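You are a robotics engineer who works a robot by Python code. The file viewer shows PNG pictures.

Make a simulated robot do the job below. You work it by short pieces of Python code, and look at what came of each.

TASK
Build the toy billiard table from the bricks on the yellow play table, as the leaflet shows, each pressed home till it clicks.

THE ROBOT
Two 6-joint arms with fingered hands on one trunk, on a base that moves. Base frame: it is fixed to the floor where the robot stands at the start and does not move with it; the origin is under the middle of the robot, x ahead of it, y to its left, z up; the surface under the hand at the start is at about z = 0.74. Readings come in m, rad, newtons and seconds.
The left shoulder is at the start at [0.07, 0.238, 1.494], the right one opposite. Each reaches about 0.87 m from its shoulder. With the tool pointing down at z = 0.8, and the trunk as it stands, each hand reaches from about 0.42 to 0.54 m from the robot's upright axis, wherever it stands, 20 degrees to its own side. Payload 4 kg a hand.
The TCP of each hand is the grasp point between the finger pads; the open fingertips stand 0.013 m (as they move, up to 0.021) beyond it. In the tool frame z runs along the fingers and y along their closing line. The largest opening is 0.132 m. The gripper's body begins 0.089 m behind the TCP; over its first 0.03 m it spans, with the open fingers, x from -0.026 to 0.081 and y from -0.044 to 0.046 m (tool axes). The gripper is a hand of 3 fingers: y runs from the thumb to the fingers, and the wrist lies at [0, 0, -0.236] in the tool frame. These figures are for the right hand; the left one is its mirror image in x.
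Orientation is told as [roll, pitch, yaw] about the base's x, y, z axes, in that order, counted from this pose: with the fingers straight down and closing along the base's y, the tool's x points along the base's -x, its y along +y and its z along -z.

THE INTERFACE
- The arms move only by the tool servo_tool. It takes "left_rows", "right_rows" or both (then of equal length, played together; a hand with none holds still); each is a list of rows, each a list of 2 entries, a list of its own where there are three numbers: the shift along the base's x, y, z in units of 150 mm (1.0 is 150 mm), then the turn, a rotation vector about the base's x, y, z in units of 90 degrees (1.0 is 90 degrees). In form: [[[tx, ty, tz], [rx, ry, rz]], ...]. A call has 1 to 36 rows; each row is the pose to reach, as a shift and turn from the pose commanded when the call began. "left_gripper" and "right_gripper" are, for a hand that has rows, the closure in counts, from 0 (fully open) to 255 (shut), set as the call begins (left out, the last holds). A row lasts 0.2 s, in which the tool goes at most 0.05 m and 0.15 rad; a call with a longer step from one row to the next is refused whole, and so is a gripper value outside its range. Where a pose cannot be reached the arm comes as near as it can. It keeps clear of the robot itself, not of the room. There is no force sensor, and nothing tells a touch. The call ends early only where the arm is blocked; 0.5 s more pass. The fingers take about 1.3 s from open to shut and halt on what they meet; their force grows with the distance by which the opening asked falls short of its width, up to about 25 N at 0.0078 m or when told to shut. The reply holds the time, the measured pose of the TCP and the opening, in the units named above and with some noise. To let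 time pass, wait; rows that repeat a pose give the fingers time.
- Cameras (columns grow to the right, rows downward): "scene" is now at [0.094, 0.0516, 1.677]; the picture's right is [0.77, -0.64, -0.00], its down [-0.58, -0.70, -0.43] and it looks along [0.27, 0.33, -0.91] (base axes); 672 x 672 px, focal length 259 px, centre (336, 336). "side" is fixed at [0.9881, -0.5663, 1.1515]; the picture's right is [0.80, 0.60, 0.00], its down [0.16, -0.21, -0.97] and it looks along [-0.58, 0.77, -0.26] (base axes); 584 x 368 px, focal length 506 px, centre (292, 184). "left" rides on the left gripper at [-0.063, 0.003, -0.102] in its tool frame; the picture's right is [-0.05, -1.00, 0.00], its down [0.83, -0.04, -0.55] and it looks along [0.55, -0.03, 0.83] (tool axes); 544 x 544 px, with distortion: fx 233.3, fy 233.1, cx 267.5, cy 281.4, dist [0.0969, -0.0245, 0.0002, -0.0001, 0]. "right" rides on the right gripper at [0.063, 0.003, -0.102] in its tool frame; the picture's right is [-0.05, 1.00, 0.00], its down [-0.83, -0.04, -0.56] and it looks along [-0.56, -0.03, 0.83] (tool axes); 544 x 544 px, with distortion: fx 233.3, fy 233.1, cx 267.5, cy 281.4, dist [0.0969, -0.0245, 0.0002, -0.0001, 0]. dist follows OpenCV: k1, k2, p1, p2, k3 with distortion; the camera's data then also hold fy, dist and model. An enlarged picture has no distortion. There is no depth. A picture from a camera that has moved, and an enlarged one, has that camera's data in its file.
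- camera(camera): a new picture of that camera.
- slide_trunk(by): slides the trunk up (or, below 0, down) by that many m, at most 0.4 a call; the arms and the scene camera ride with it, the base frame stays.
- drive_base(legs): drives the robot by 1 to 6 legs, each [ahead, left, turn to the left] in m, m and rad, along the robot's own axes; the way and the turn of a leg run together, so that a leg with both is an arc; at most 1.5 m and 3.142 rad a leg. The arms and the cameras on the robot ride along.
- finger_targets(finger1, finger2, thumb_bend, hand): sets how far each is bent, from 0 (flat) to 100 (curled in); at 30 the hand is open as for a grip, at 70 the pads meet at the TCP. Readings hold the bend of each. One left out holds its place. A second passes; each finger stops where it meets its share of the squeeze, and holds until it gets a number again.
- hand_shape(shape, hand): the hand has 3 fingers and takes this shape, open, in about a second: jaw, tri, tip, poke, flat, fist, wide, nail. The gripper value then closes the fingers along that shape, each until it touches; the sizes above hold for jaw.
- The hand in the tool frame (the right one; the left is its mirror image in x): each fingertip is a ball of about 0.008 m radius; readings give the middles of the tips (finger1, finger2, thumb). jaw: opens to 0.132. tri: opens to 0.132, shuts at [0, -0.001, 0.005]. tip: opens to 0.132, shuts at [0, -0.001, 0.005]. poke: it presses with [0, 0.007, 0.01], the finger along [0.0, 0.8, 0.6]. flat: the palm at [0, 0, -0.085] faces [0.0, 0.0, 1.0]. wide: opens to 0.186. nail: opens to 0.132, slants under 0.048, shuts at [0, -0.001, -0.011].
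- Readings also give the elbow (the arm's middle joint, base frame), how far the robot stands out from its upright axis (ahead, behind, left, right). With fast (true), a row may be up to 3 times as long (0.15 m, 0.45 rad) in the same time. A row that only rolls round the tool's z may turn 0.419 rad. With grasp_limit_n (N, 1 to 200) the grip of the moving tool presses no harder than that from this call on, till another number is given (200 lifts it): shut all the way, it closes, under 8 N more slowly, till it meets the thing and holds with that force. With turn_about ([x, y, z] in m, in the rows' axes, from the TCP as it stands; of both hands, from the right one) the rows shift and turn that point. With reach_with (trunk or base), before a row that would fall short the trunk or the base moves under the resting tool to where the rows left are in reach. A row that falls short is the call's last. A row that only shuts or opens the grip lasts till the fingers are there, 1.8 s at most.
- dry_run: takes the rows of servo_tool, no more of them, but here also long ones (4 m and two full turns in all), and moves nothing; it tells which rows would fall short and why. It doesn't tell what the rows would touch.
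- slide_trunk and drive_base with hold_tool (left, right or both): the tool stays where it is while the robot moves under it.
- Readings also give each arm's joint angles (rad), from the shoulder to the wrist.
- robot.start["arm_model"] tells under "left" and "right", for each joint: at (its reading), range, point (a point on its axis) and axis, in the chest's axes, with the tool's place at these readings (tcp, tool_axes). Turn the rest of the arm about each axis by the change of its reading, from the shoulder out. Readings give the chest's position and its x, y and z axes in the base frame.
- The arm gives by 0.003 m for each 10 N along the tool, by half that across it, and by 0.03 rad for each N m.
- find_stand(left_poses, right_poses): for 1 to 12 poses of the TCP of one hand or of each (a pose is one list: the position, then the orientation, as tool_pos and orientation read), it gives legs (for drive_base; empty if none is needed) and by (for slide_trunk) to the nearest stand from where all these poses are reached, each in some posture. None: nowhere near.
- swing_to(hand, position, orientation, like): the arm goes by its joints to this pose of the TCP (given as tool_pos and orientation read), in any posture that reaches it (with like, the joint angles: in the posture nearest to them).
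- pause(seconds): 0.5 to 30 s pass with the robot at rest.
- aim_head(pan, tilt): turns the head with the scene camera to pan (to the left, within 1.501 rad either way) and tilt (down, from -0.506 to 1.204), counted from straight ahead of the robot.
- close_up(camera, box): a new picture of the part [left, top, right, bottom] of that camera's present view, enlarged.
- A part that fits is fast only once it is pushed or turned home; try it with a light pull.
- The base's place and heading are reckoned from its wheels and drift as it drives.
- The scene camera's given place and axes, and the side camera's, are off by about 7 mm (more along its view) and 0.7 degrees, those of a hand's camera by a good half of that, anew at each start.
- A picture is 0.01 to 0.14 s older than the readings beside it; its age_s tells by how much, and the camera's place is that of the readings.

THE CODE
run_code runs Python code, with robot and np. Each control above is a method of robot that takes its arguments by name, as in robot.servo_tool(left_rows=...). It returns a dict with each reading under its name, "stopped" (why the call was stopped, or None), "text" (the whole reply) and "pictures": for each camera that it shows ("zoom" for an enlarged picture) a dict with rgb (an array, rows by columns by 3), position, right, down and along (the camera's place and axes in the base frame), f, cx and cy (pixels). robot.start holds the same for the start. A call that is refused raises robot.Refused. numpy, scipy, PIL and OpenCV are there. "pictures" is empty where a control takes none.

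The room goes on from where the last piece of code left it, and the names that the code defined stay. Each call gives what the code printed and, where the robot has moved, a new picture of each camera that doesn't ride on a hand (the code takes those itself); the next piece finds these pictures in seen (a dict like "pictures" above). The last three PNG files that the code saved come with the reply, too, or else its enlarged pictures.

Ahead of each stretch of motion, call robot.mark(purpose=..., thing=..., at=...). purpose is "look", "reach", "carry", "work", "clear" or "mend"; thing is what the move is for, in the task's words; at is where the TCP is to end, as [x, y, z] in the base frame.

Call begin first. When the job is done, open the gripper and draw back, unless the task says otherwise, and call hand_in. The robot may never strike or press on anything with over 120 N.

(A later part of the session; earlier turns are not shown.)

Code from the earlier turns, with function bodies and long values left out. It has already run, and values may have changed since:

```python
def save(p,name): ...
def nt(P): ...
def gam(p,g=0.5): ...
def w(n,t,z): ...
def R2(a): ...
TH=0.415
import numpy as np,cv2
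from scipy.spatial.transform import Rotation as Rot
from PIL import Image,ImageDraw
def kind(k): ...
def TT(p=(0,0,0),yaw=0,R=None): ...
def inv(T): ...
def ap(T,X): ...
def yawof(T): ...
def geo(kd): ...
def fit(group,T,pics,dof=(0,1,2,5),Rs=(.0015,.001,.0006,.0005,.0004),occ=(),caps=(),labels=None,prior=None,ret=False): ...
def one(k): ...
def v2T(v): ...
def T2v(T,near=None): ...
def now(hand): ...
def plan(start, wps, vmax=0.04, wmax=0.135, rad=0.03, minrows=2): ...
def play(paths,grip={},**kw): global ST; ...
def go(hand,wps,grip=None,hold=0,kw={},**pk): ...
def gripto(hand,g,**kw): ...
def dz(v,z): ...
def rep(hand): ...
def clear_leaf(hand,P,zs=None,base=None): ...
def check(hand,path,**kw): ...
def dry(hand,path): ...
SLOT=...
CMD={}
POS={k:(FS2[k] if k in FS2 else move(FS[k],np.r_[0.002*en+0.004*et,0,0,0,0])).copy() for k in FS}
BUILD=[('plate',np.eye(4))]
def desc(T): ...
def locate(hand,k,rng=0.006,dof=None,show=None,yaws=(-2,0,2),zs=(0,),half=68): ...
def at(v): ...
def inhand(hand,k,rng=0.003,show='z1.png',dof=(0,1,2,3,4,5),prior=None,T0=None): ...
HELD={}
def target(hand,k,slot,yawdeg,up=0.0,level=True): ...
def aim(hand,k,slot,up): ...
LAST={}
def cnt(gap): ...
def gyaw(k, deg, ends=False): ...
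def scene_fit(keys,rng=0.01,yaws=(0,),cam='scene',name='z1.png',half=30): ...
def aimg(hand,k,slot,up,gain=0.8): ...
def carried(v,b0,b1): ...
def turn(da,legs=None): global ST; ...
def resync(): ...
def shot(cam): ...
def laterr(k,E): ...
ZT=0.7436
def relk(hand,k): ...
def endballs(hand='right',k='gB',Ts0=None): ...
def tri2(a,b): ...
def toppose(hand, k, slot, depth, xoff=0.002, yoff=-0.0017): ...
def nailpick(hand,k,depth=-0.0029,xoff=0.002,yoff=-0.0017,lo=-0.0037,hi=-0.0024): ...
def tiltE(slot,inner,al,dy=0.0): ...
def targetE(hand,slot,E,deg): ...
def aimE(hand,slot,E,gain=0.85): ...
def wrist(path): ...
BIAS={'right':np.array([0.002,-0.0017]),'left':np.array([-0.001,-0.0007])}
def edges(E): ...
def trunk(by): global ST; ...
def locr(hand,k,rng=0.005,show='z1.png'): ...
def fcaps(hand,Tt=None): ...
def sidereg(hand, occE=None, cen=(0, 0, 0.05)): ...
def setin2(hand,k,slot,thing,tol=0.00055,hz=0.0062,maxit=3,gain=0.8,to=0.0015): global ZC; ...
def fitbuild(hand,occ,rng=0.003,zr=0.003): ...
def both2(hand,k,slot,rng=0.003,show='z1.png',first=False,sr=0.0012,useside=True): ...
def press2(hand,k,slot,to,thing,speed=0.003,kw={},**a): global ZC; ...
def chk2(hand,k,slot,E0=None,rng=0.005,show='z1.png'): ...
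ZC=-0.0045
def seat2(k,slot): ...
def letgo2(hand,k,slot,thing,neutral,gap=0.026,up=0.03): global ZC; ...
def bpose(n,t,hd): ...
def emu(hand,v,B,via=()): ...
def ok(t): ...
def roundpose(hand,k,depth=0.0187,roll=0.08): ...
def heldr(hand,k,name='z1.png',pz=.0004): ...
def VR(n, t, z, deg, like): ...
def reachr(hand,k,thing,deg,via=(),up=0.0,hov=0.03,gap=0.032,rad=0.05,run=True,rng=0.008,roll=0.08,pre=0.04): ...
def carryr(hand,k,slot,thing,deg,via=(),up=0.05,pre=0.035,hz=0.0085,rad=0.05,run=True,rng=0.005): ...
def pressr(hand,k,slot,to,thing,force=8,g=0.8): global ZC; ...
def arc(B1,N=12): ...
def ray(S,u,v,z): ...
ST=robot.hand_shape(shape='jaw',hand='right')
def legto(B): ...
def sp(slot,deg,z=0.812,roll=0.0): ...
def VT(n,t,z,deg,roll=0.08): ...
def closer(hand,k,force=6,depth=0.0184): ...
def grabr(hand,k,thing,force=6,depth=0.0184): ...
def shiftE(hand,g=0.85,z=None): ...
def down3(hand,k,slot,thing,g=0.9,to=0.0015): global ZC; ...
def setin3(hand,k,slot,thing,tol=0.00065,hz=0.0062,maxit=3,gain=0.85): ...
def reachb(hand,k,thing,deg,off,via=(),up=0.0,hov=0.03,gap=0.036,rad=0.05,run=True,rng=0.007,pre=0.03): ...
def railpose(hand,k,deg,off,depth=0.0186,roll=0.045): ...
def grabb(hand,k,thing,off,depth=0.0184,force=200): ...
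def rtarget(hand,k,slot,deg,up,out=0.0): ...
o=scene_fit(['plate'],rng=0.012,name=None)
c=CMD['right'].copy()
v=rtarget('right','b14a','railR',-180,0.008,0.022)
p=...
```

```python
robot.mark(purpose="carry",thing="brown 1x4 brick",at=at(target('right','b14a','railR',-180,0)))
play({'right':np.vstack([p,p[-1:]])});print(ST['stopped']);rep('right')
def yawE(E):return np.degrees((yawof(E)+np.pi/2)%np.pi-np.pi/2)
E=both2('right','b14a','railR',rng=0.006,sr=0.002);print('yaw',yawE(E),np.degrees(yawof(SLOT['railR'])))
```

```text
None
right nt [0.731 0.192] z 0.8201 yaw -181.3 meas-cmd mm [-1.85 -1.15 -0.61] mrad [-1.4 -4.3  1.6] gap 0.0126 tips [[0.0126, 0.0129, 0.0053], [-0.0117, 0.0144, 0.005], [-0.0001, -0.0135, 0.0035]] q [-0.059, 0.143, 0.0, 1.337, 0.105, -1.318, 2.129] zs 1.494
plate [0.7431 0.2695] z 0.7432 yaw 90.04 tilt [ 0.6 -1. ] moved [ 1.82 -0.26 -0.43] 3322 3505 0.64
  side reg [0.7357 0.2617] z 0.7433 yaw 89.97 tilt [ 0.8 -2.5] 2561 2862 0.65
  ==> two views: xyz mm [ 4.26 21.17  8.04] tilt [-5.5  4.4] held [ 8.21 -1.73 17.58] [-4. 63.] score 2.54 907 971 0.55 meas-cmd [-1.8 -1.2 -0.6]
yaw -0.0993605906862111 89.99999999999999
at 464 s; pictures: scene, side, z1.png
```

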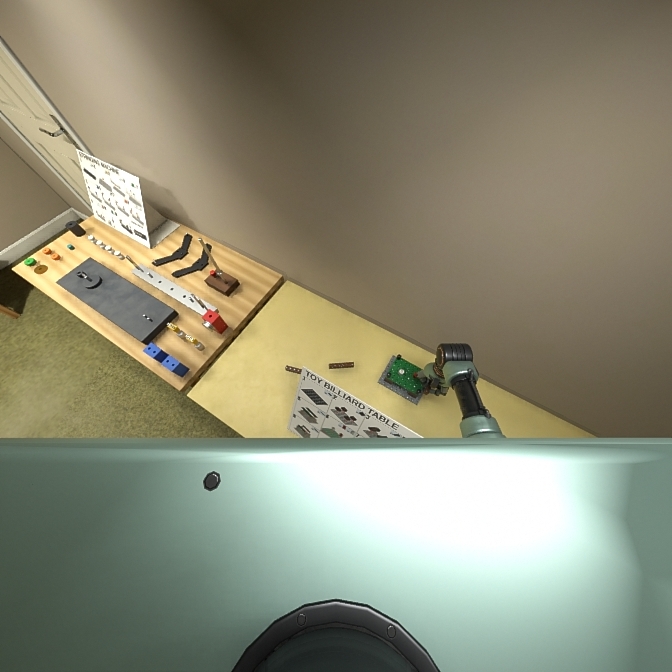

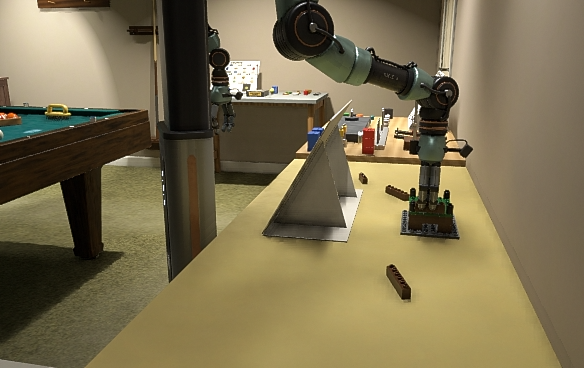

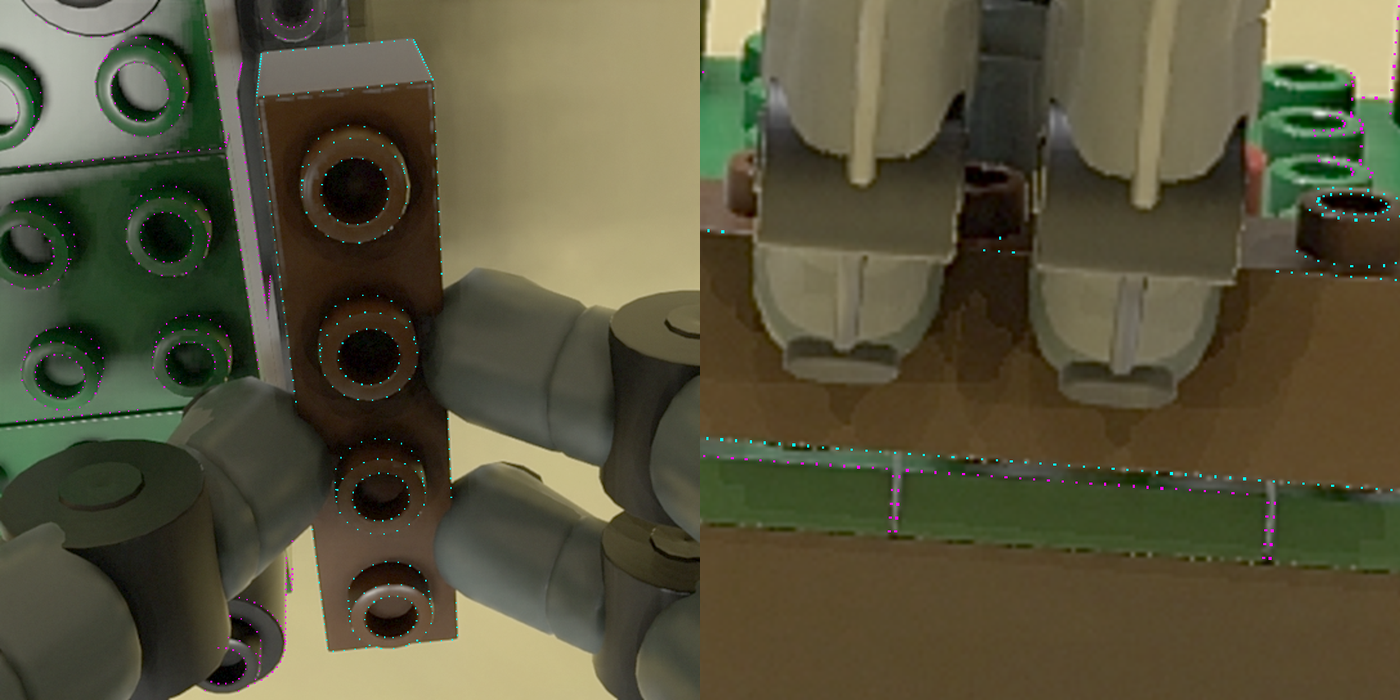

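```python
def shiftS(hand,slot,g=0.85,z=None,out=0.0,gy=0.85):
    E=LAST['E'];S=LAST['Tb']@SLOT[slot];d=S[:3,:3]@np.r_[-g*E[0,3],-g*(E[1,3]-out),0];v=CMD[hand].copy();v[:2]+=d[:2]
    if z is not None:v[2]+=z-E[2,3]
    return v
def slidein(hand,k,slot,thing,hz=0.0066):
    E=LAST['E'];v=aim(hand,k,slot,hz);c=CMD[hand];S=LAST['Tb']@SLOT[slot];sg=np.sign(E[1,3])
    if np.linalg.norm(E[:2,2])<0.012:v[3:5]=c[3:5];v[:3]=shiftS(hand,slot,1.0,hz)[:3]
    m=v.copy();m[:3]+=S[:3,1]*sg*0.015
    robot.mark(purpose="carry",thing=thing,at=at(dz(v,-hz)))
    go(hand,[(m,0.004),(v,0.004)],hold=1,rad=0.001);E=both2(hand,k,slot,rng=0.003);print('yaw %.2f'%yawE(E),'laterr %.2f'%(laterr(k,E)*1e3));return E
E=slidein('right','b14a','railR','brown 1x4 brick')
```

```text
plate [0.7435 0.2721] z 0.7427 yaw 90.42 tilt [2.5 0.9] moved [-0.67  2.52 -0.49] 3360 3544 0.67
  side reg [0.7364 0.2623] z 0.7433 yaw 90.31 tilt [ 0.8 -2.1] 2813 3152 0.61
  ==> two views: xyz mm [-0.26  1.44  7.76] tilt [-6.   6.3] held [ 8.22 -1.78 17.73] [-4. 65.] score 1.98 795 921 0.97 meas-cmd [-1.3  0.5  0.3]
yaw -0.46 laterr 1.65
at 465 s; pictures: scene, side, z1.png
```

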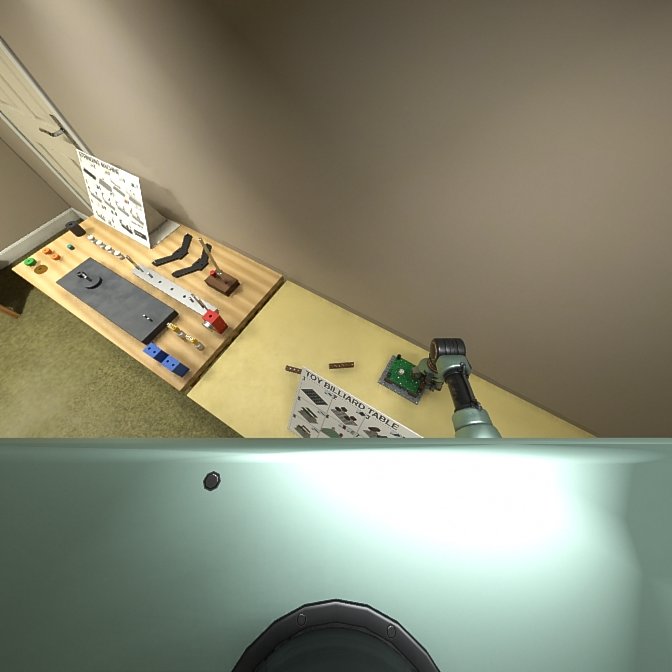

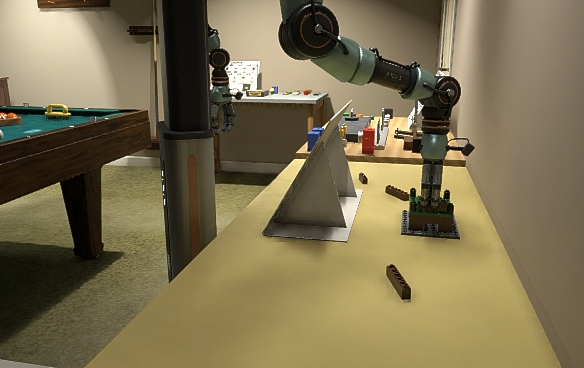

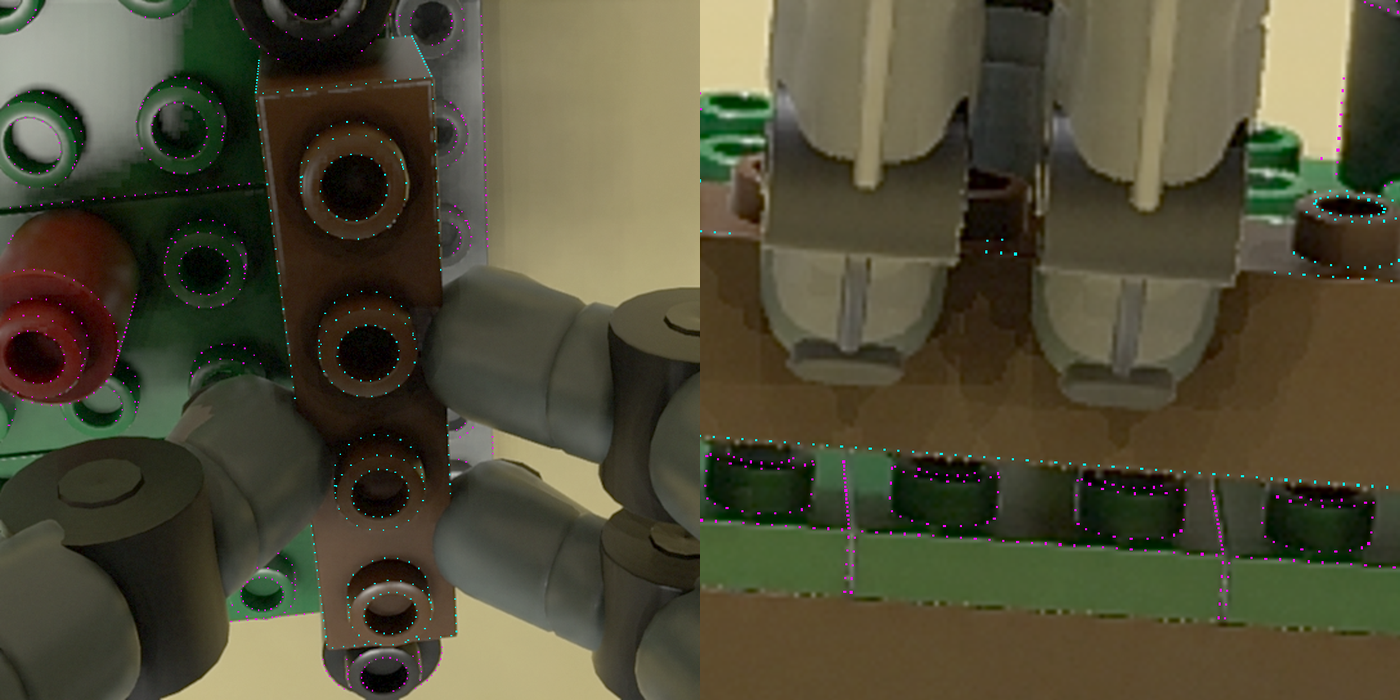

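```python
def b2(hand,k,slot,**a):
    E=both2(hand,k,slot,**a);print('     yaw %.2f'%yawE(E),'laterr %.2f'%(laterr(k,E)*1e3));return E
def shiftY(hand,k,slot,g,z):
    E=LAST['E'];v=shiftS(hand,slot,g,z);da=-g*np.radians(yawE(E));r=now(hand)[:2,3]-LAST['Th'][:2,3];v[:2]+=R2(da)@r-r;v[5]+=da;return v
def downb(hand,k,slot,thing,g=0.7,to=0.0012):
    global ZC
    E=LAST['E'];v=shiftY(hand,k,slot,g,to);mid=dz(v,max(0.0052,E[2,3]-0.0005)-to)
    robot.mark(purpose="carry",thing=thing,at=at(dz(v,-to)))
    go(hand,[(mid,0.001),(v,0.0016)],hold=1,rad=0.0003);ZC=to;return b2(hand,k,slot)
def setinb(hand,k,slot,thing,tol=0.0006,hz=0.0058,maxit=3,gain=0.8):
    E=LAST['E'];robot.mark(purpose="carry",thing=thing,at=at(aim(hand,k,slot,0)))
    for i in range(maxit):
        tl=np.linalg.norm(E[:2,2])
        if laterr(k,E)<tol:break
        v=aimg(hand,k,slot,hz,gain) if (abs(E[0,2])>0.012 or abs(E[1,2])>0.02) and i==0 else shiftY(hand,k,slot,gain,hz)
        go(hand,[(v,0.002)],hold=1);E=b2(hand,k,slot)
    if laterr(k,E)>0.0009:print('not centred');return False
    E=downb(hand,k,slot,thing);return E[2,3]<0.0038
print(setinb('right','b14a','railR','brown 1x4 brick'))
```

```text
plate [0.7425 0.2709] z 0.7429 yaw 90.59 tilt [-0.  -0.2] moved [-0.36 -1.49  0.24] 3278 3458 0.68
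  side reg [0.7364 0.2623] z 0.7433 yaw 90.35 tilt [ 0.6 -2.3] 2785 3091 0.6
  ==> two views: xyz mm [-0.37  0.03  4.94] tilt [-1.6  3.5] held [ 8.4  -1.79 17.46] [-7. 63.] score 2.12 811 915 0.69 meas-cmd [-1.6 -0.9 -0.6]
     yaw -0.07 laterr 0.40
plate [0.7425 0.2713] z 0.7424 yaw 90.44 tilt [ 2.7 -1.6] moved [-0.19  0.31 -0.55] 3264 3427 0.7
  side reg [0.7364 0.2621] z 0.7432 yaw 90.28 tilt [ 0.6 -2.4] 2755 3046 0.61
  ==> two views: xyz mm [-0.06 -0.05  3.31] tilt [3.2 0.2] held [ 8.38 -1.7  17.2 ] [-12.  60.] score 2.18 814 891 0.71 meas-cmd [-1.8 -0.5  0.6]
     yaw -0.09 laterr 0.12
True
at 468 s; pictures: scene, side, z1.png
```

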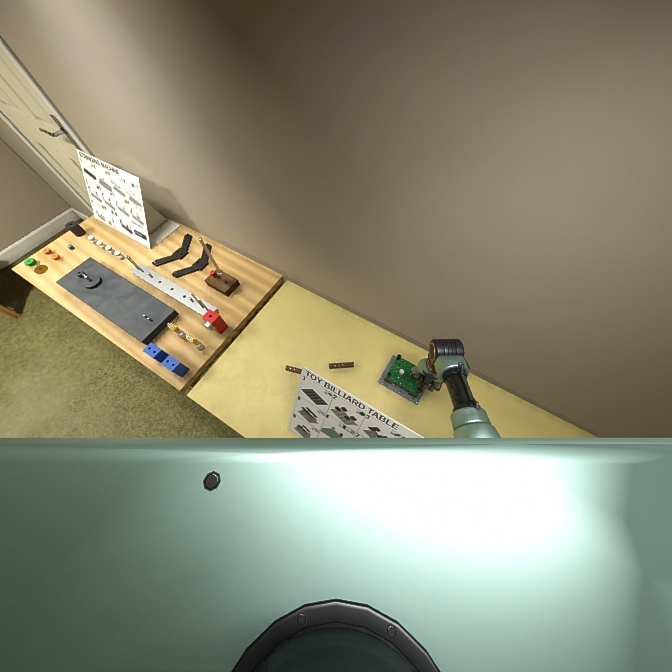

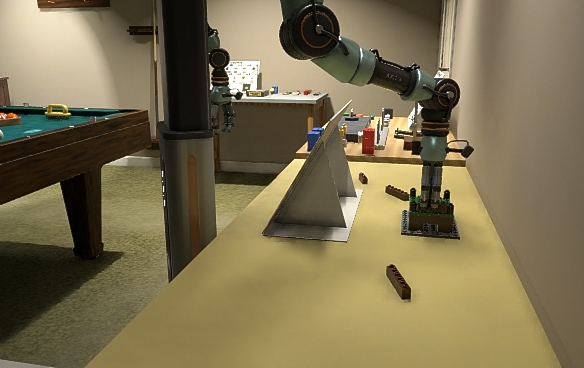

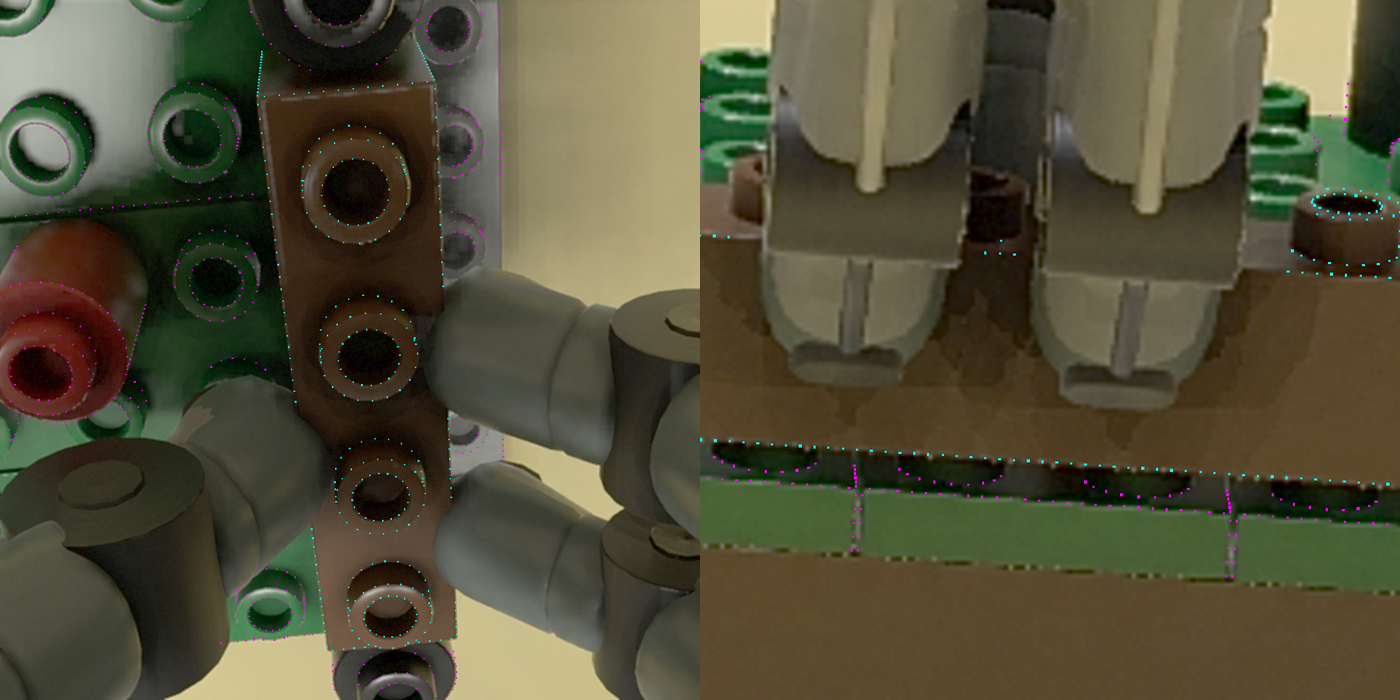

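```python
def seatb(k,slot):
    Tl=LAST['Tb']@SLOT[slot];E=LAST['E'];a=np.round(yawof(E)/np.pi)*np.pi;T0=Tl@TT([0,0,max(0,E[2,3])],a);out=[]
    occ=[(a_,LAST['Tb']@b@TT([0,0,-.0012])) for a_,b in BUILD];L=geo(kind(k))[0]
    for pics in (LAST['ph'],[LAST['q']]):
        T_,i=fit(one(k),T0,pics,dof=(2,3,4),caps=LAST['caps'],occ=occ,Rs=(.0008,.0005,.0004,.0004));E_=inv(Tl)@T_;zz=[ap(E_,[s*L*np.cos(a),0,0])[2]*1e3 for s in(-1,1)]
        print('  seat z %.2f ends %.2f %.2f'%(E_[2,3]*1e3,*zz),i['n'],i['sg'],end=' |');out.append(zz)
    print();return out
E=press2('right','b14a','railR',-0.009,'brown 1x4 brick',sr=0.002);seatb('b14a','railR');rep('right')
```

```text
plate [0.7438 0.2707] z 0.7431 yaw 90.48 tilt [ 0.9 -0.8] moved [1.45 0.09 0.72] 3143 3314 0.68
  side reg [0.7364 0.2623] z 0.7432 yaw 90.29 tilt [ 0.8 -2.9] 2671 2966 0.6
  ==> two views: xyz mm [-0.11 -0.1   0.1 ] tilt [3.4 2.3] held [ 8.22 -1.47 16.1 ] [-8. 63.] score 1.71 783 875 0.66 meas-cmd [-0.5 -0.1  7.2]
  seat z 0.07 ends 0.11 0.03 307 0.62 |  seat z 0.03 ends -0.09 0.14 166 0.8 |
right nt [0.736 0.214] z 0.8105 yaw -180.7 meas-cmd mm [-0.45 -0.15  7.19] mrad [0.7 1.1 3. ] gap 0.0131 tips [[0.0126, 0.0129, 0.0053], [-0.0122, 0.0142, 0.0037], [-0.0001, -0.0135, 0.0035]] q [0.009, 0.099, 0.0, 1.234, 0.056, -1.279, 2.122] zs 1.4939
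at 469 s; pictures: scene, side, z1.png
```

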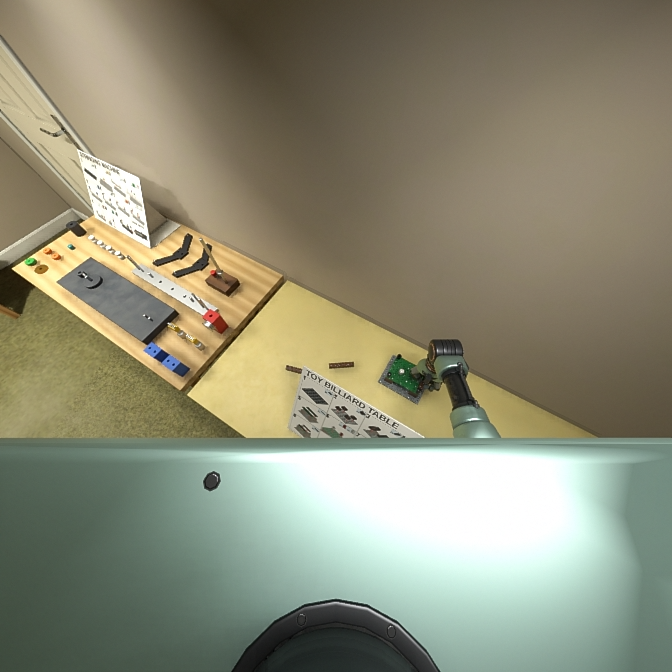

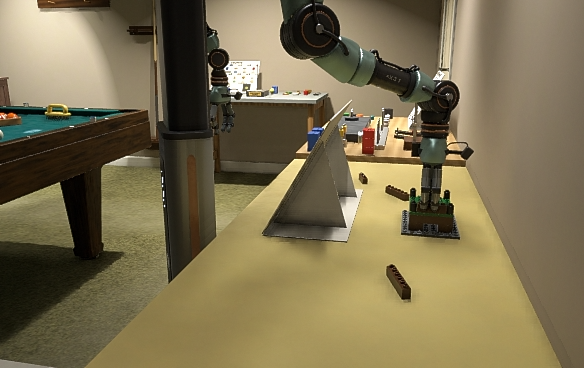

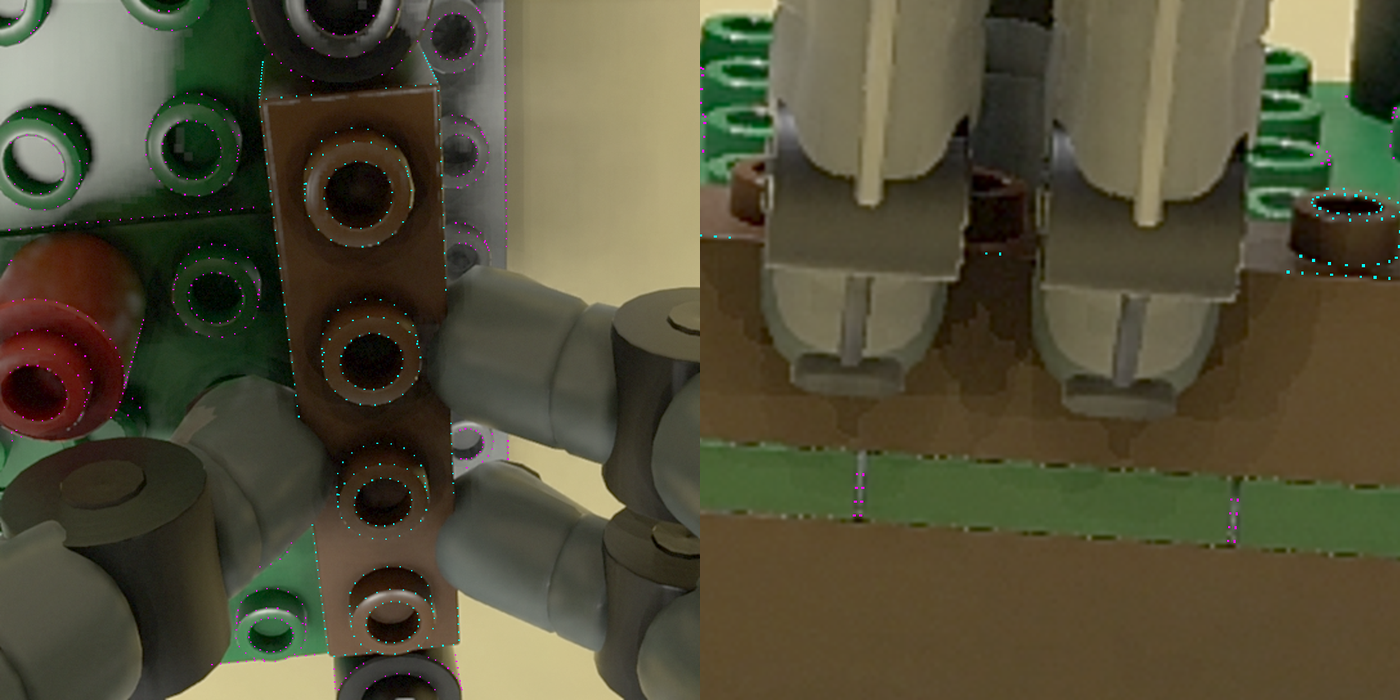

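```python
E=press2('right','b14a','railR',0.0016,'brown 1x4 brick',speed=0.005,sr=0.002);seatb('b14a','railR');rep('right')
```

```text
plate [0.7417 0.27  ] z 0.7442 yaw 90.45 tilt [ 8.2 11.9] moved [-1.62 -1.53  1.12] 3193 3375 0.67
  side reg [0.7358 0.2612] z 0.7444 yaw 90.32 tilt [7.  7.8] 2751 3076 0.65
  ==> two views: xyz mm [ 0.03 -0.15 -0.01] tilt [0.7 3.6] held [ 8.23 -1.33 17.18] [-3. 53.] score 1.97 832 891 0.88 meas-cmd [-2.2 -0.7 -0.6]
  seat z 0.08 ends 0.11 0.04 305 0.6 |  seat z 0.03 ends -0.05 0.12 175 0.84 |
right nt [0.735 0.215] z 0.8134 yaw -180.7 meas-cmd mm [-2.17 -0.69 -0.58] mrad [ 2.7 -4.   2.2] gap 0.0135 tips [[0.0126, 0.0129, 0.0053], [-0.0122, 0.0142, 0.0037], [-0.0001, -0.0135, 0.0035]] q [-0.005, 0.099, 0.0, 1.265, 0.058, -1.299, 2.124] zs 1.4936
at 470 s; pictures: scene, side, z1.png
```

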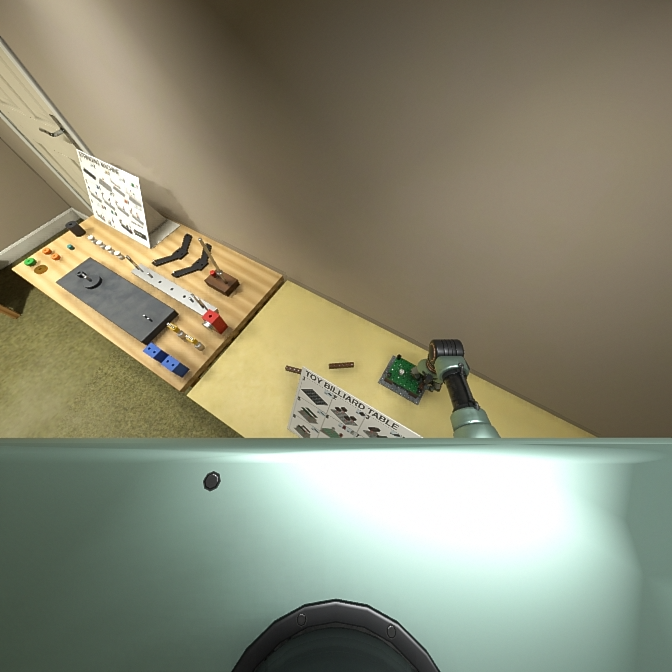

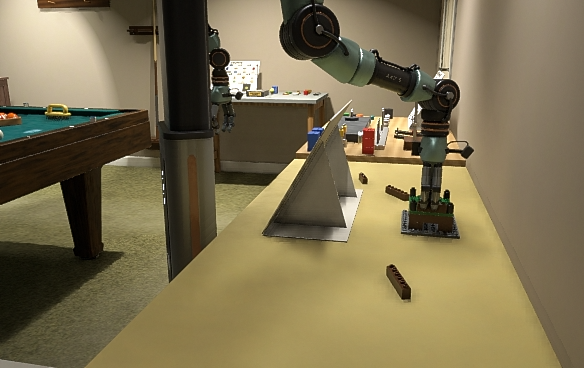

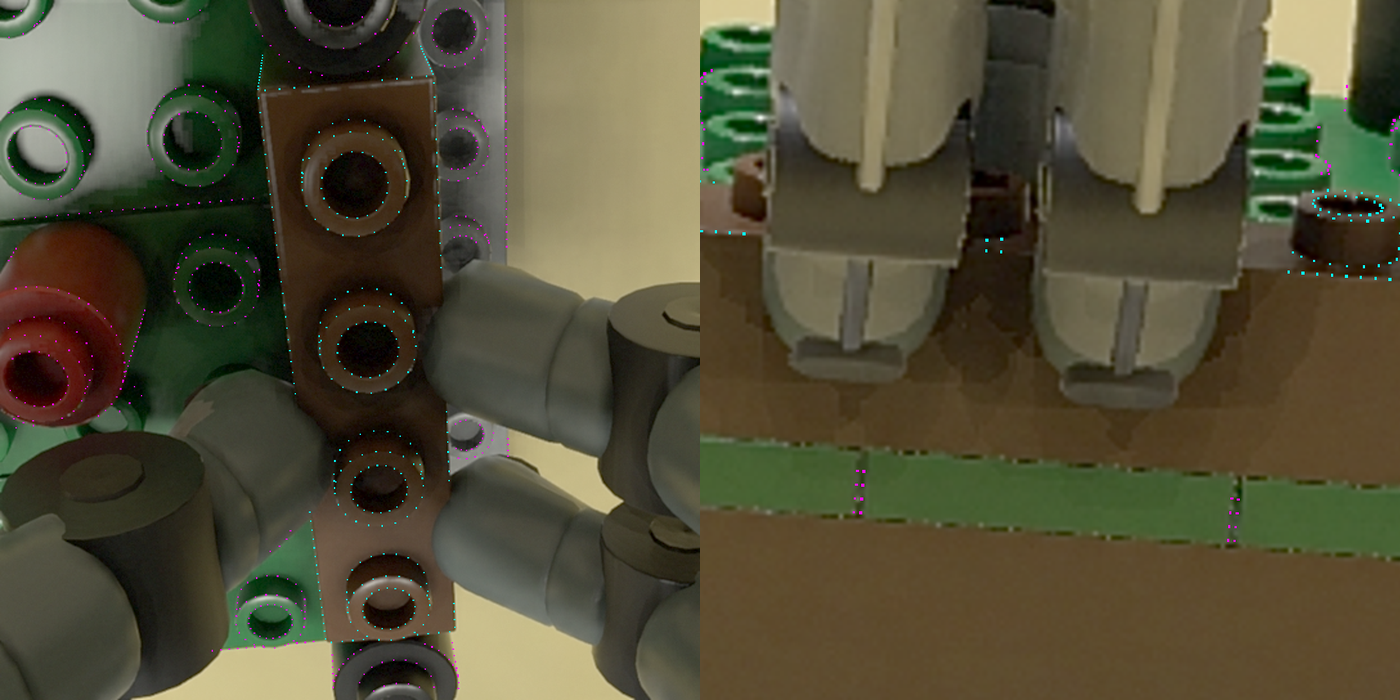

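```python
letgo2('right','b14a','railR','brown 1x4 brick',neutral=-0.0005,gap=0.025,up=0.028);rep('right')
Tb=fitbuild('right',[],0.004)
c=CMD['right'].copy();g=railpose('right','b16a',-72,0.0);pk=dz(g,0.065)
p=plan(c,[VT(0.725,0.12,0.845,-145,0.05),pk],rad=0.06);check('right',wrist(p));dry('right',p)
b0=np.array(ST['robot x, y, heading']);BL=bpose(0.255,0.246,-27.3);A=arc(BL)
sw=np.array([carried(pk,b0,b) for b in A]);print(np.round([nt(x[:3]) for x in sw],3).tolist())
sl=np.array([carried(CMD['left'],b0,b) for b in A]);print(np.round([np.r_[nt(x[:3]),x[2],np.degrees(x[5]-TH)] for x in sl],3).tolist());check('left',sl)
```

```text
right nt [0.736 0.213] z 0.8395 yaw -180.8 meas-cmd mm [-0.02 -1.67 -0.35] mrad [-1.3 -4.7  1. ] gap 0.0261 tips [[0.0117, 0.0217, 0.0041], [-0.0116, 0.0206, 0.0048], [0.0007, -0.0218, 0.004]] q [-0.037, 0.112, 0.0, 1.388, 0.07, -1.389, 2.131] zs 1.4937
plate [0.7448 0.2708] z 0.7426 yaw 90.86 tilt [ 1.6 -1.7] moved [ 2.45  2.   -1.57] 4612 4841 0.64
check right rows 16 ik err 0.000 arm clr 0.074 hand clr 0.108 qmin [-0.63  0.12  1.39] qmax [-0.04  0.75  1.56]
every row is in reach
right fingertips at the last pose, as now bent (base frame): [[0.661, 0.231, 0.823], [0.677, 0.213, 0.824], [0.637, 0.193, 0.823]]
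[[0.683, -0.072], [0.65, -0.112], [0.614, -0.149], [0.574, -0.182], [0.532, -0.211], [0.487, -0.236], [0.44, -0.257], [0.391, -0.273], [0.341, -0.284], [0.29, -0.291], [0.238, -0.293], [0.187, -0.29]]
[[0.055, 0.722, 0.875, -13.926], [0.099, 0.737, 0.875, -19.309], [0.145, 0.749, 0.875, -24.692], [0.192, 0.756, 0.875, -30.075], [0.239, 0.758, 0.875, -35.458], [0.286, 0.756, 0.875, -40.841], [0.333, 0.75, 0.875, -46.224], [0.379, 0.74, 0.875, -51.607], [0.424, 0.725, 0.875, -56.99], [0.467, 0.706, 0.875, -62.373], [0.509, 0.683, 0.875, -67.756], [0.548, 0.656, 0.875, -73.139]]
check left rows 12 ik err 0.000 arm clr 0.099 hand clr 0.038 qmin [-1.12 -0.12  1.27] qmax [0.16 1.01 1.72]
at 473 s; pictures: scene, side, 2767_zoom.png, 2768_zoom.png, 2769_zoom.png
```

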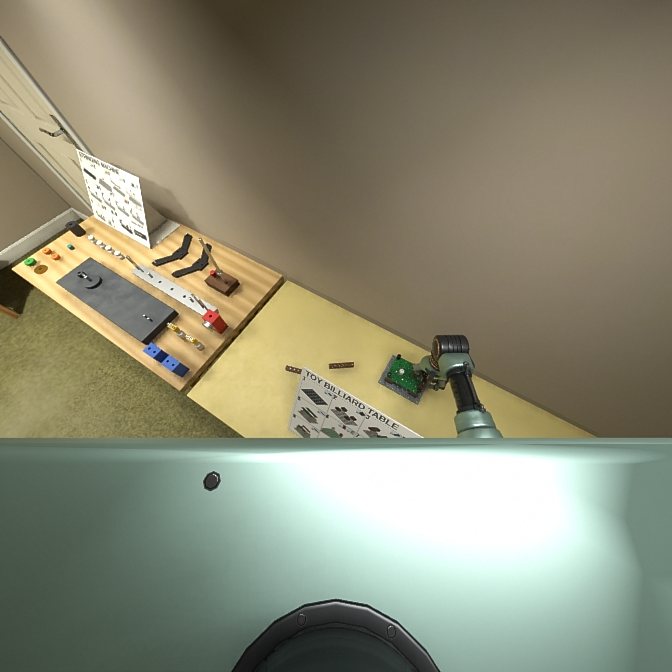

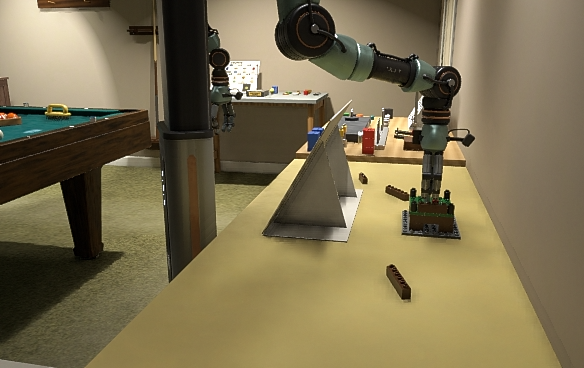

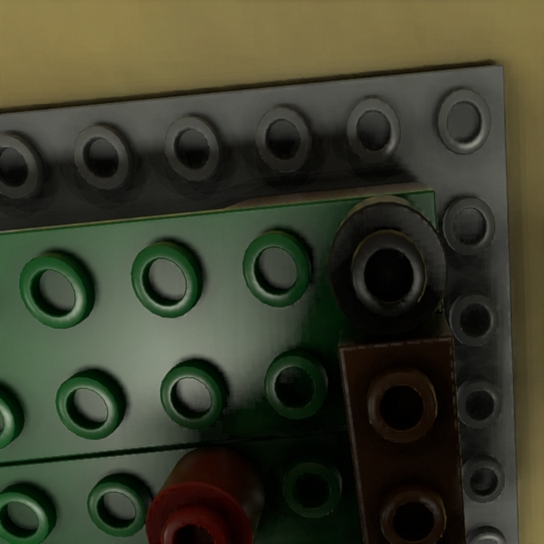

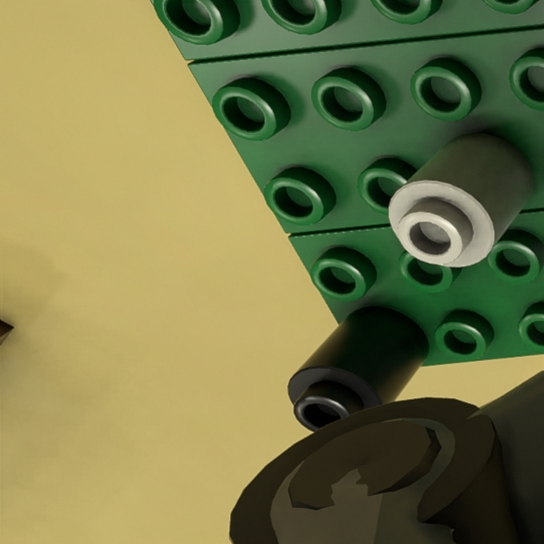

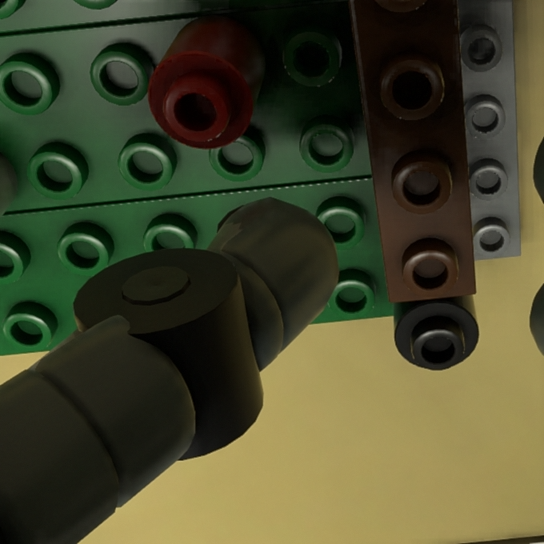

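```python
robot.mark(purpose="clear",thing="brown 1x4 brick",at=at(pk))
play({'right':p},{'right':cnt(0.036)});print(ST['stopped']);rep('right')
robot.mark(purpose="reach",thing="second brown 1x4 brick",at=at(railpose('left','b14b',-73,0.006)))
turn(0,legs=legto(BL));resync();rep('left')
o=scene_fit(['plate','b16b'],rng=0.016,name='z2.png')
POS['b14b']=TT([*POS['b14b'][:2,3],ZT],yawof(POS['b14b']));locate('left','b14b',0.014,dof=(0,1,5),show='z1.png');relk('left','b14b')
```

```text
None
right nt [ 0.683 -0.07 ] z 0.8278 yaw -71.6 meas-cmd mm [-0.24  2.26  0.49] mrad [ 3.1 -3.5 -2.1] gap 0.0361 tips [[0.0124, 0.0258, 0.0046], [-0.0119, 0.027, 0.0056], [0.0001, -0.0269, 0.0042]] q [-0.635, 0.752, 0.0, 1.45, 0.808, -0.805, 0.136] zs 1.4938
left meas-carried [-2.2  5.3  0.2 11.9  8.8  4. ]
right meas-carried [ 3.5  4.4 -0.9  1.9 -4.4  2.1]
base [0.255 0.244] heading -26.5 zs 1.4938
left resync [ 0.   0.   0.2 11.9  8.8  0. ] reading-cam [ 0.5 -2.   0.4]
right resync [ 0.   0.  -0.9  1.9 -4.4  0. ] reading-cam [-1.4 -1.1  1.9]
left nt [0.543 0.663] z 0.8752 yaw -72.1 meas-cmd mm [0.   0.   0.23] mrad [11.9  8.8  0. ] gap 0.0375 tips [[-0.0118, 0.0269, 0.0042], [0.0121, 0.0253, 0.0054], [-0.0002, -0.0279, 0.0039]] q [-1.127, 1.012, 0.0, 1.714, 0.775, -0.536, 1.033] zs 1.4938
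scene plate [0.7362 0.2739] z 0.7428 yaw 91.88 tilt [0. 0.] vs POS nt [-0.009  0.003] 1.68 5452 5687 0.78
scene b16b [0.6498 0.4975] z 0.7428 yaw 127.13 tilt [0. 0.] vs POS nt [-0.01   0.002] 2.55 566 653 0.39
b14b [0.5439 0.644 ] z 0.7436 yaw 108.21 tilt [0. 0.] moved [-7.   3.8  0. ] 1.85 {'n': 385, 'N': 390, 'sg': 0.94, 'sd': [0.03, 0.03, 0.0, 0.0, 0.0, 1.5]}
  part in tool: mm [-19.54  -6.17 131.4 ] up mrad [ 8.8 11.9] yaw -179.65
at 480 s; pictures: scene, side, z2.png, z1.png
```

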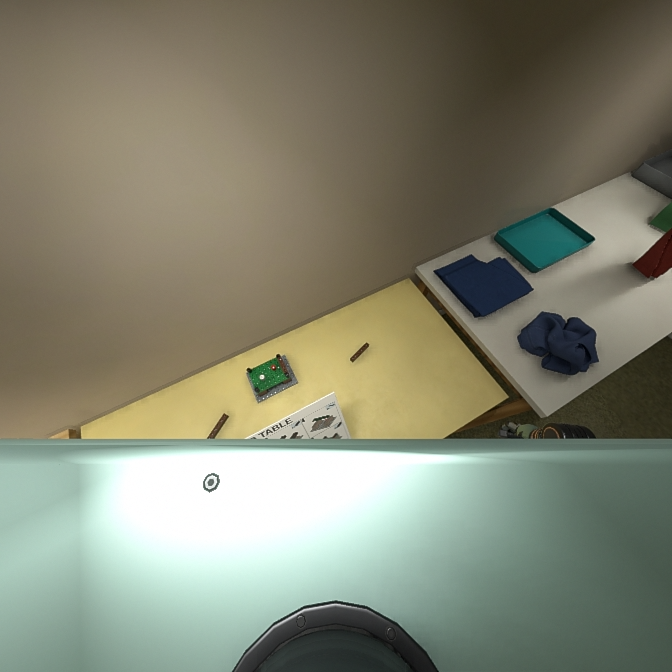

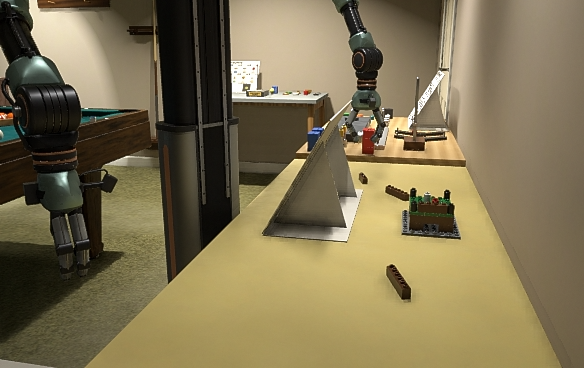

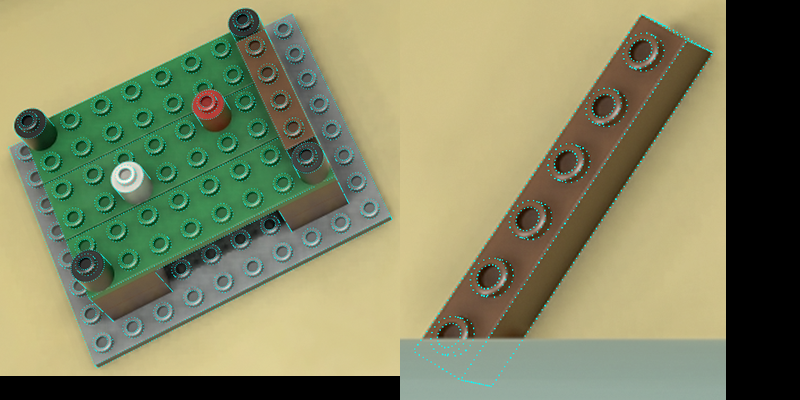

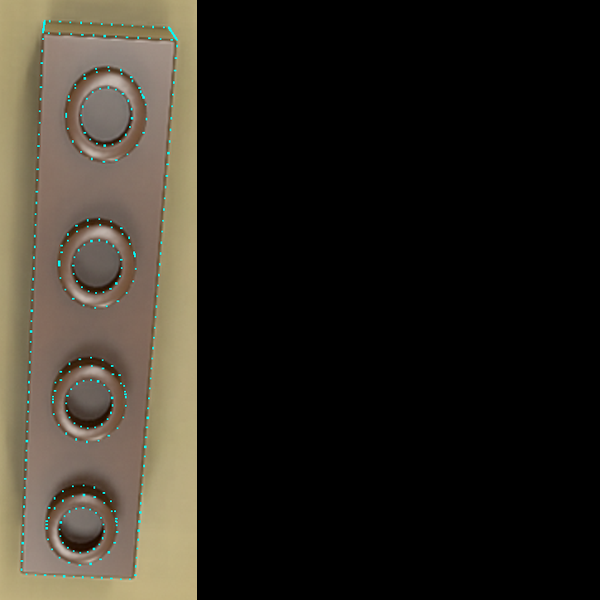

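```python
POS['plate']=TT(o['plate'][:3,3]+w(0.005,0.006,0.0008),yawof(o['plate'])+0.003)
POS['b16b']=TT(o['b16b'][:3,3]+w(0.005,0.006,0.0008),yawof(o['b16b']))
g=railpose('left','b14b',-72,0.006);print(nt(g[:3]),nt(ap(v2T(g),[0,0,-.2364])))
c=CMD['left'].copy();p=plan(c,[dz(g,0.06),dz(g,0.03),g]);sh=w(0.005,-0.006,0)
check('left',wrist(p)+sh);dry('left',p)
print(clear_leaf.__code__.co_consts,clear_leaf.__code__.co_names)
zs=robot.close_up(camera='side',box=[300,20,440,170])['pictures']['zoom'];gam(zs,.7).resize((1168,736),Image.BICUBIC).save('z2.png')
save(shot('left'),'z1.png')
```

```text
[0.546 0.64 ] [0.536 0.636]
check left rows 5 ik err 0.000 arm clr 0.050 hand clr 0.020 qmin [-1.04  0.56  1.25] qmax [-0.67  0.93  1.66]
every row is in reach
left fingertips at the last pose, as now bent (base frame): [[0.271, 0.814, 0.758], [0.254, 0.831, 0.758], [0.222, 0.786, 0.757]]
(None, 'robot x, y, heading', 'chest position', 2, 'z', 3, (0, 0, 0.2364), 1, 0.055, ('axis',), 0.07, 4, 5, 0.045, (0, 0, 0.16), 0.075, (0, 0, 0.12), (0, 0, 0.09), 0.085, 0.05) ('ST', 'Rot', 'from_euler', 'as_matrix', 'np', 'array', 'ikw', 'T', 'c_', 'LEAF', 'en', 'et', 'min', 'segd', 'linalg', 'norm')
at 480 s; pictures: scene, side, z2.png, z1.png
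```

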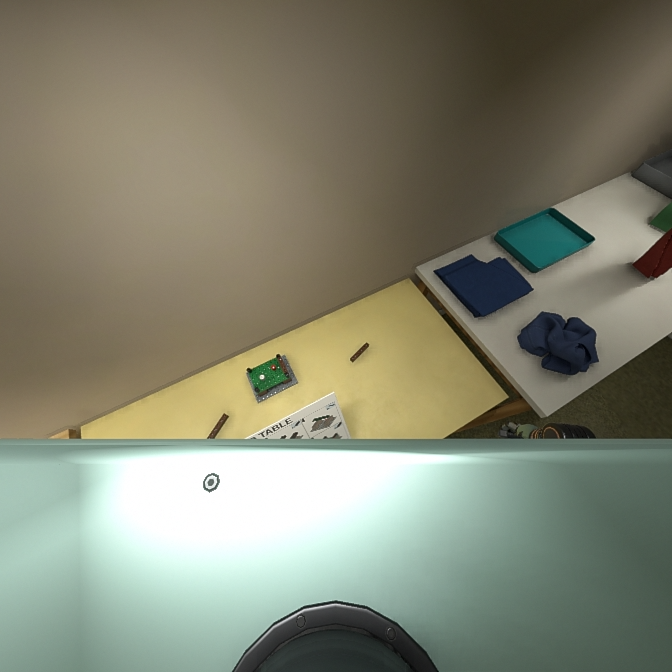

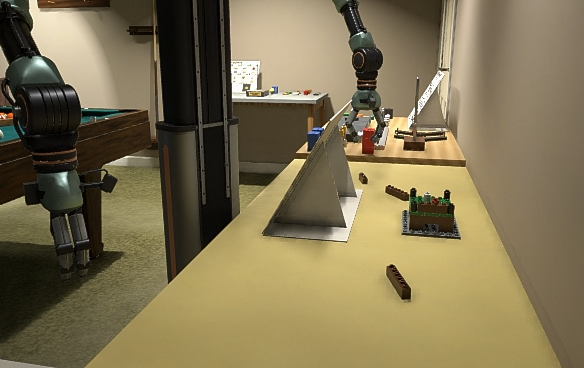

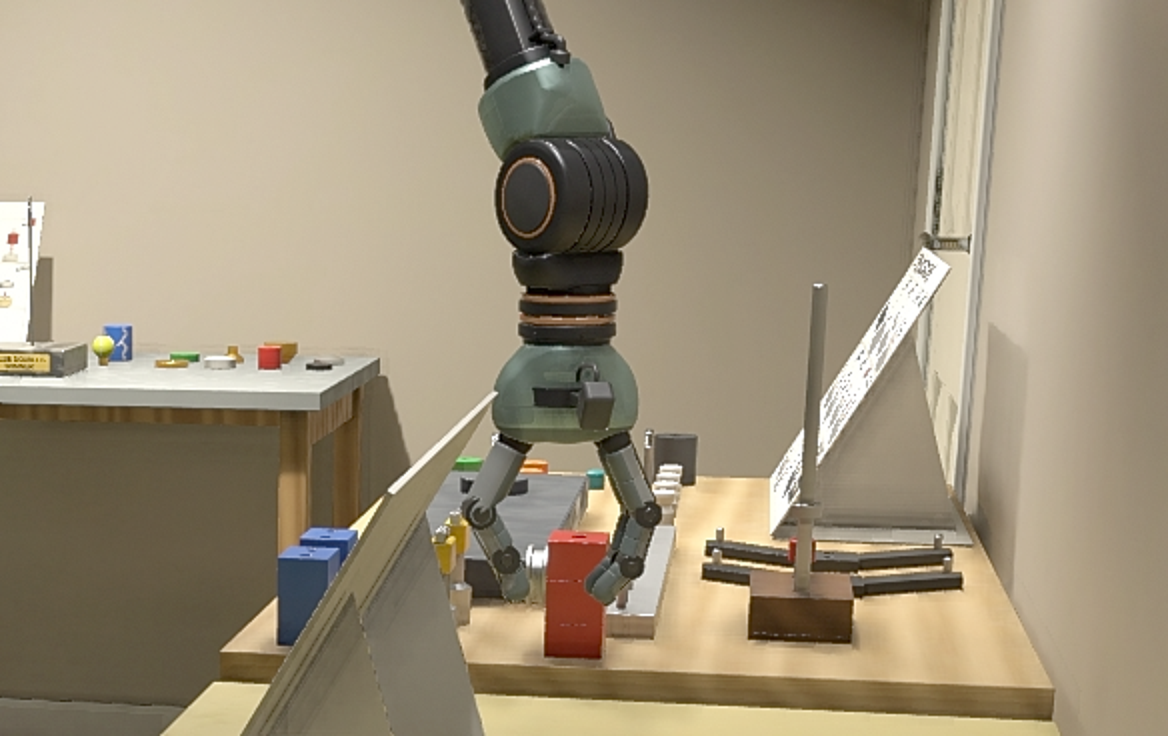

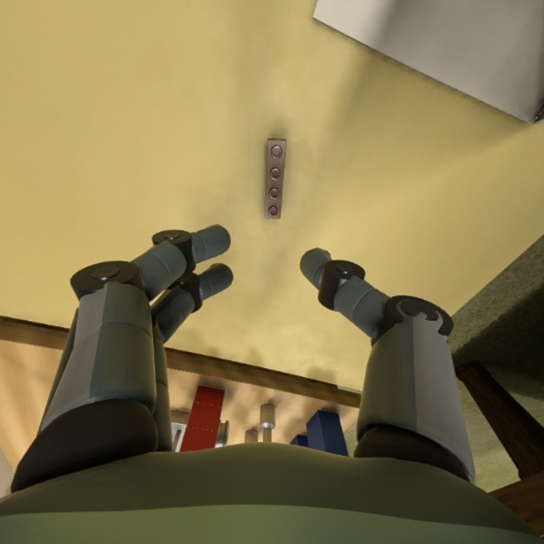

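```python
c=CMD['left'].copy();v=dz(g,0.03);v[3:5]-=[0.009,0.009]
robot.mark(purpose="reach",thing="second brown 1x4 brick",at=at(g))
go('left',[(dz(v,0.02),0.03),(v,0.015)],hold=1,rad=0.01);rep('left')
locate('left','b14b',0.006,dof=(0,1,5),show='z2.png');relk('left','b14b')
grabb('left','b14b','second brown 1x4 brick',0.006,depth=0.0186)
```

```text
left nt [0.546 0.641] z 0.7921 yaw -71.5 meas-cmd mm [-1.29  1.17 -0.13] mrad [12.3 11.5  4.4] gap 0.0375 tips [[-0.0118, 0.0269, 0.0042], [0.0121, 0.0253, 0.0054], [-0.0002, -0.0279, 0.0039]] q [-0.789, 0.634, 0.0, 1.417, 0.696, -0.628, 0.672] zs 1.4938
b14b [0.5431 0.6449] z 0.7436 yaw 108.20 tilt [0. 0.] moved [-1.1  0.4  0. ] 2.6 {'n': 382, 'N': 392, 'sg': 1.01, 'sd': [0.03, 0.03, 0.0, 0.0, 0.0, 1.13]}
  part in tool: mm [ 4.24 -3.58 48.43] up mrad [ 2.5 48.2] yaw 179.75
b14b [0.5441 0.6431] z 0.7436 yaw 108.17 tilt [0. 0.] moved [ 1.6 -1.2  0. ] 3.3 {'n': 376, 'N': 381, 'sg': 0.95, 'sd': [0.02, 0.02, 0.0, 0.0, 0.0, 0.9]}
  part in tool: mm [ 5.6  -2.07 18.46] up mrad [-4.9 39.6] yaw -179.81
left nt [0.547 0.639] z 0.7624 yaw -72.1 meas-cmd mm [0.59 0.14 0.04] mrad [ 7.   7.8 -0.2] gap 0.0128 tips [[-0.0115, 0.0143, 0.0055], [0.0128, 0.012, 0.0052], [0.0001, -0.0139, 0.0045]] q [-0.684, 0.56, 0.0, 1.257, 0.738, -0.6, 0.513] zs 1.4938
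in hand b14b pos mm [ 6.57  1.55 18.91] up in tool mrad [-16.1 -48.4] yaw -177.51 1.09 {'n': 181, 'N': 350, 'sg': 1.58, 'sd': [0.24, 0.24, 0.35, 7.46, 7.75, 3.33]} | world [0.547  0.6456] z 0.7436 yaw 110.45 tilt [-80. -39.]
at 485 s; pictures: scene, side, z2.png, z1.png
```

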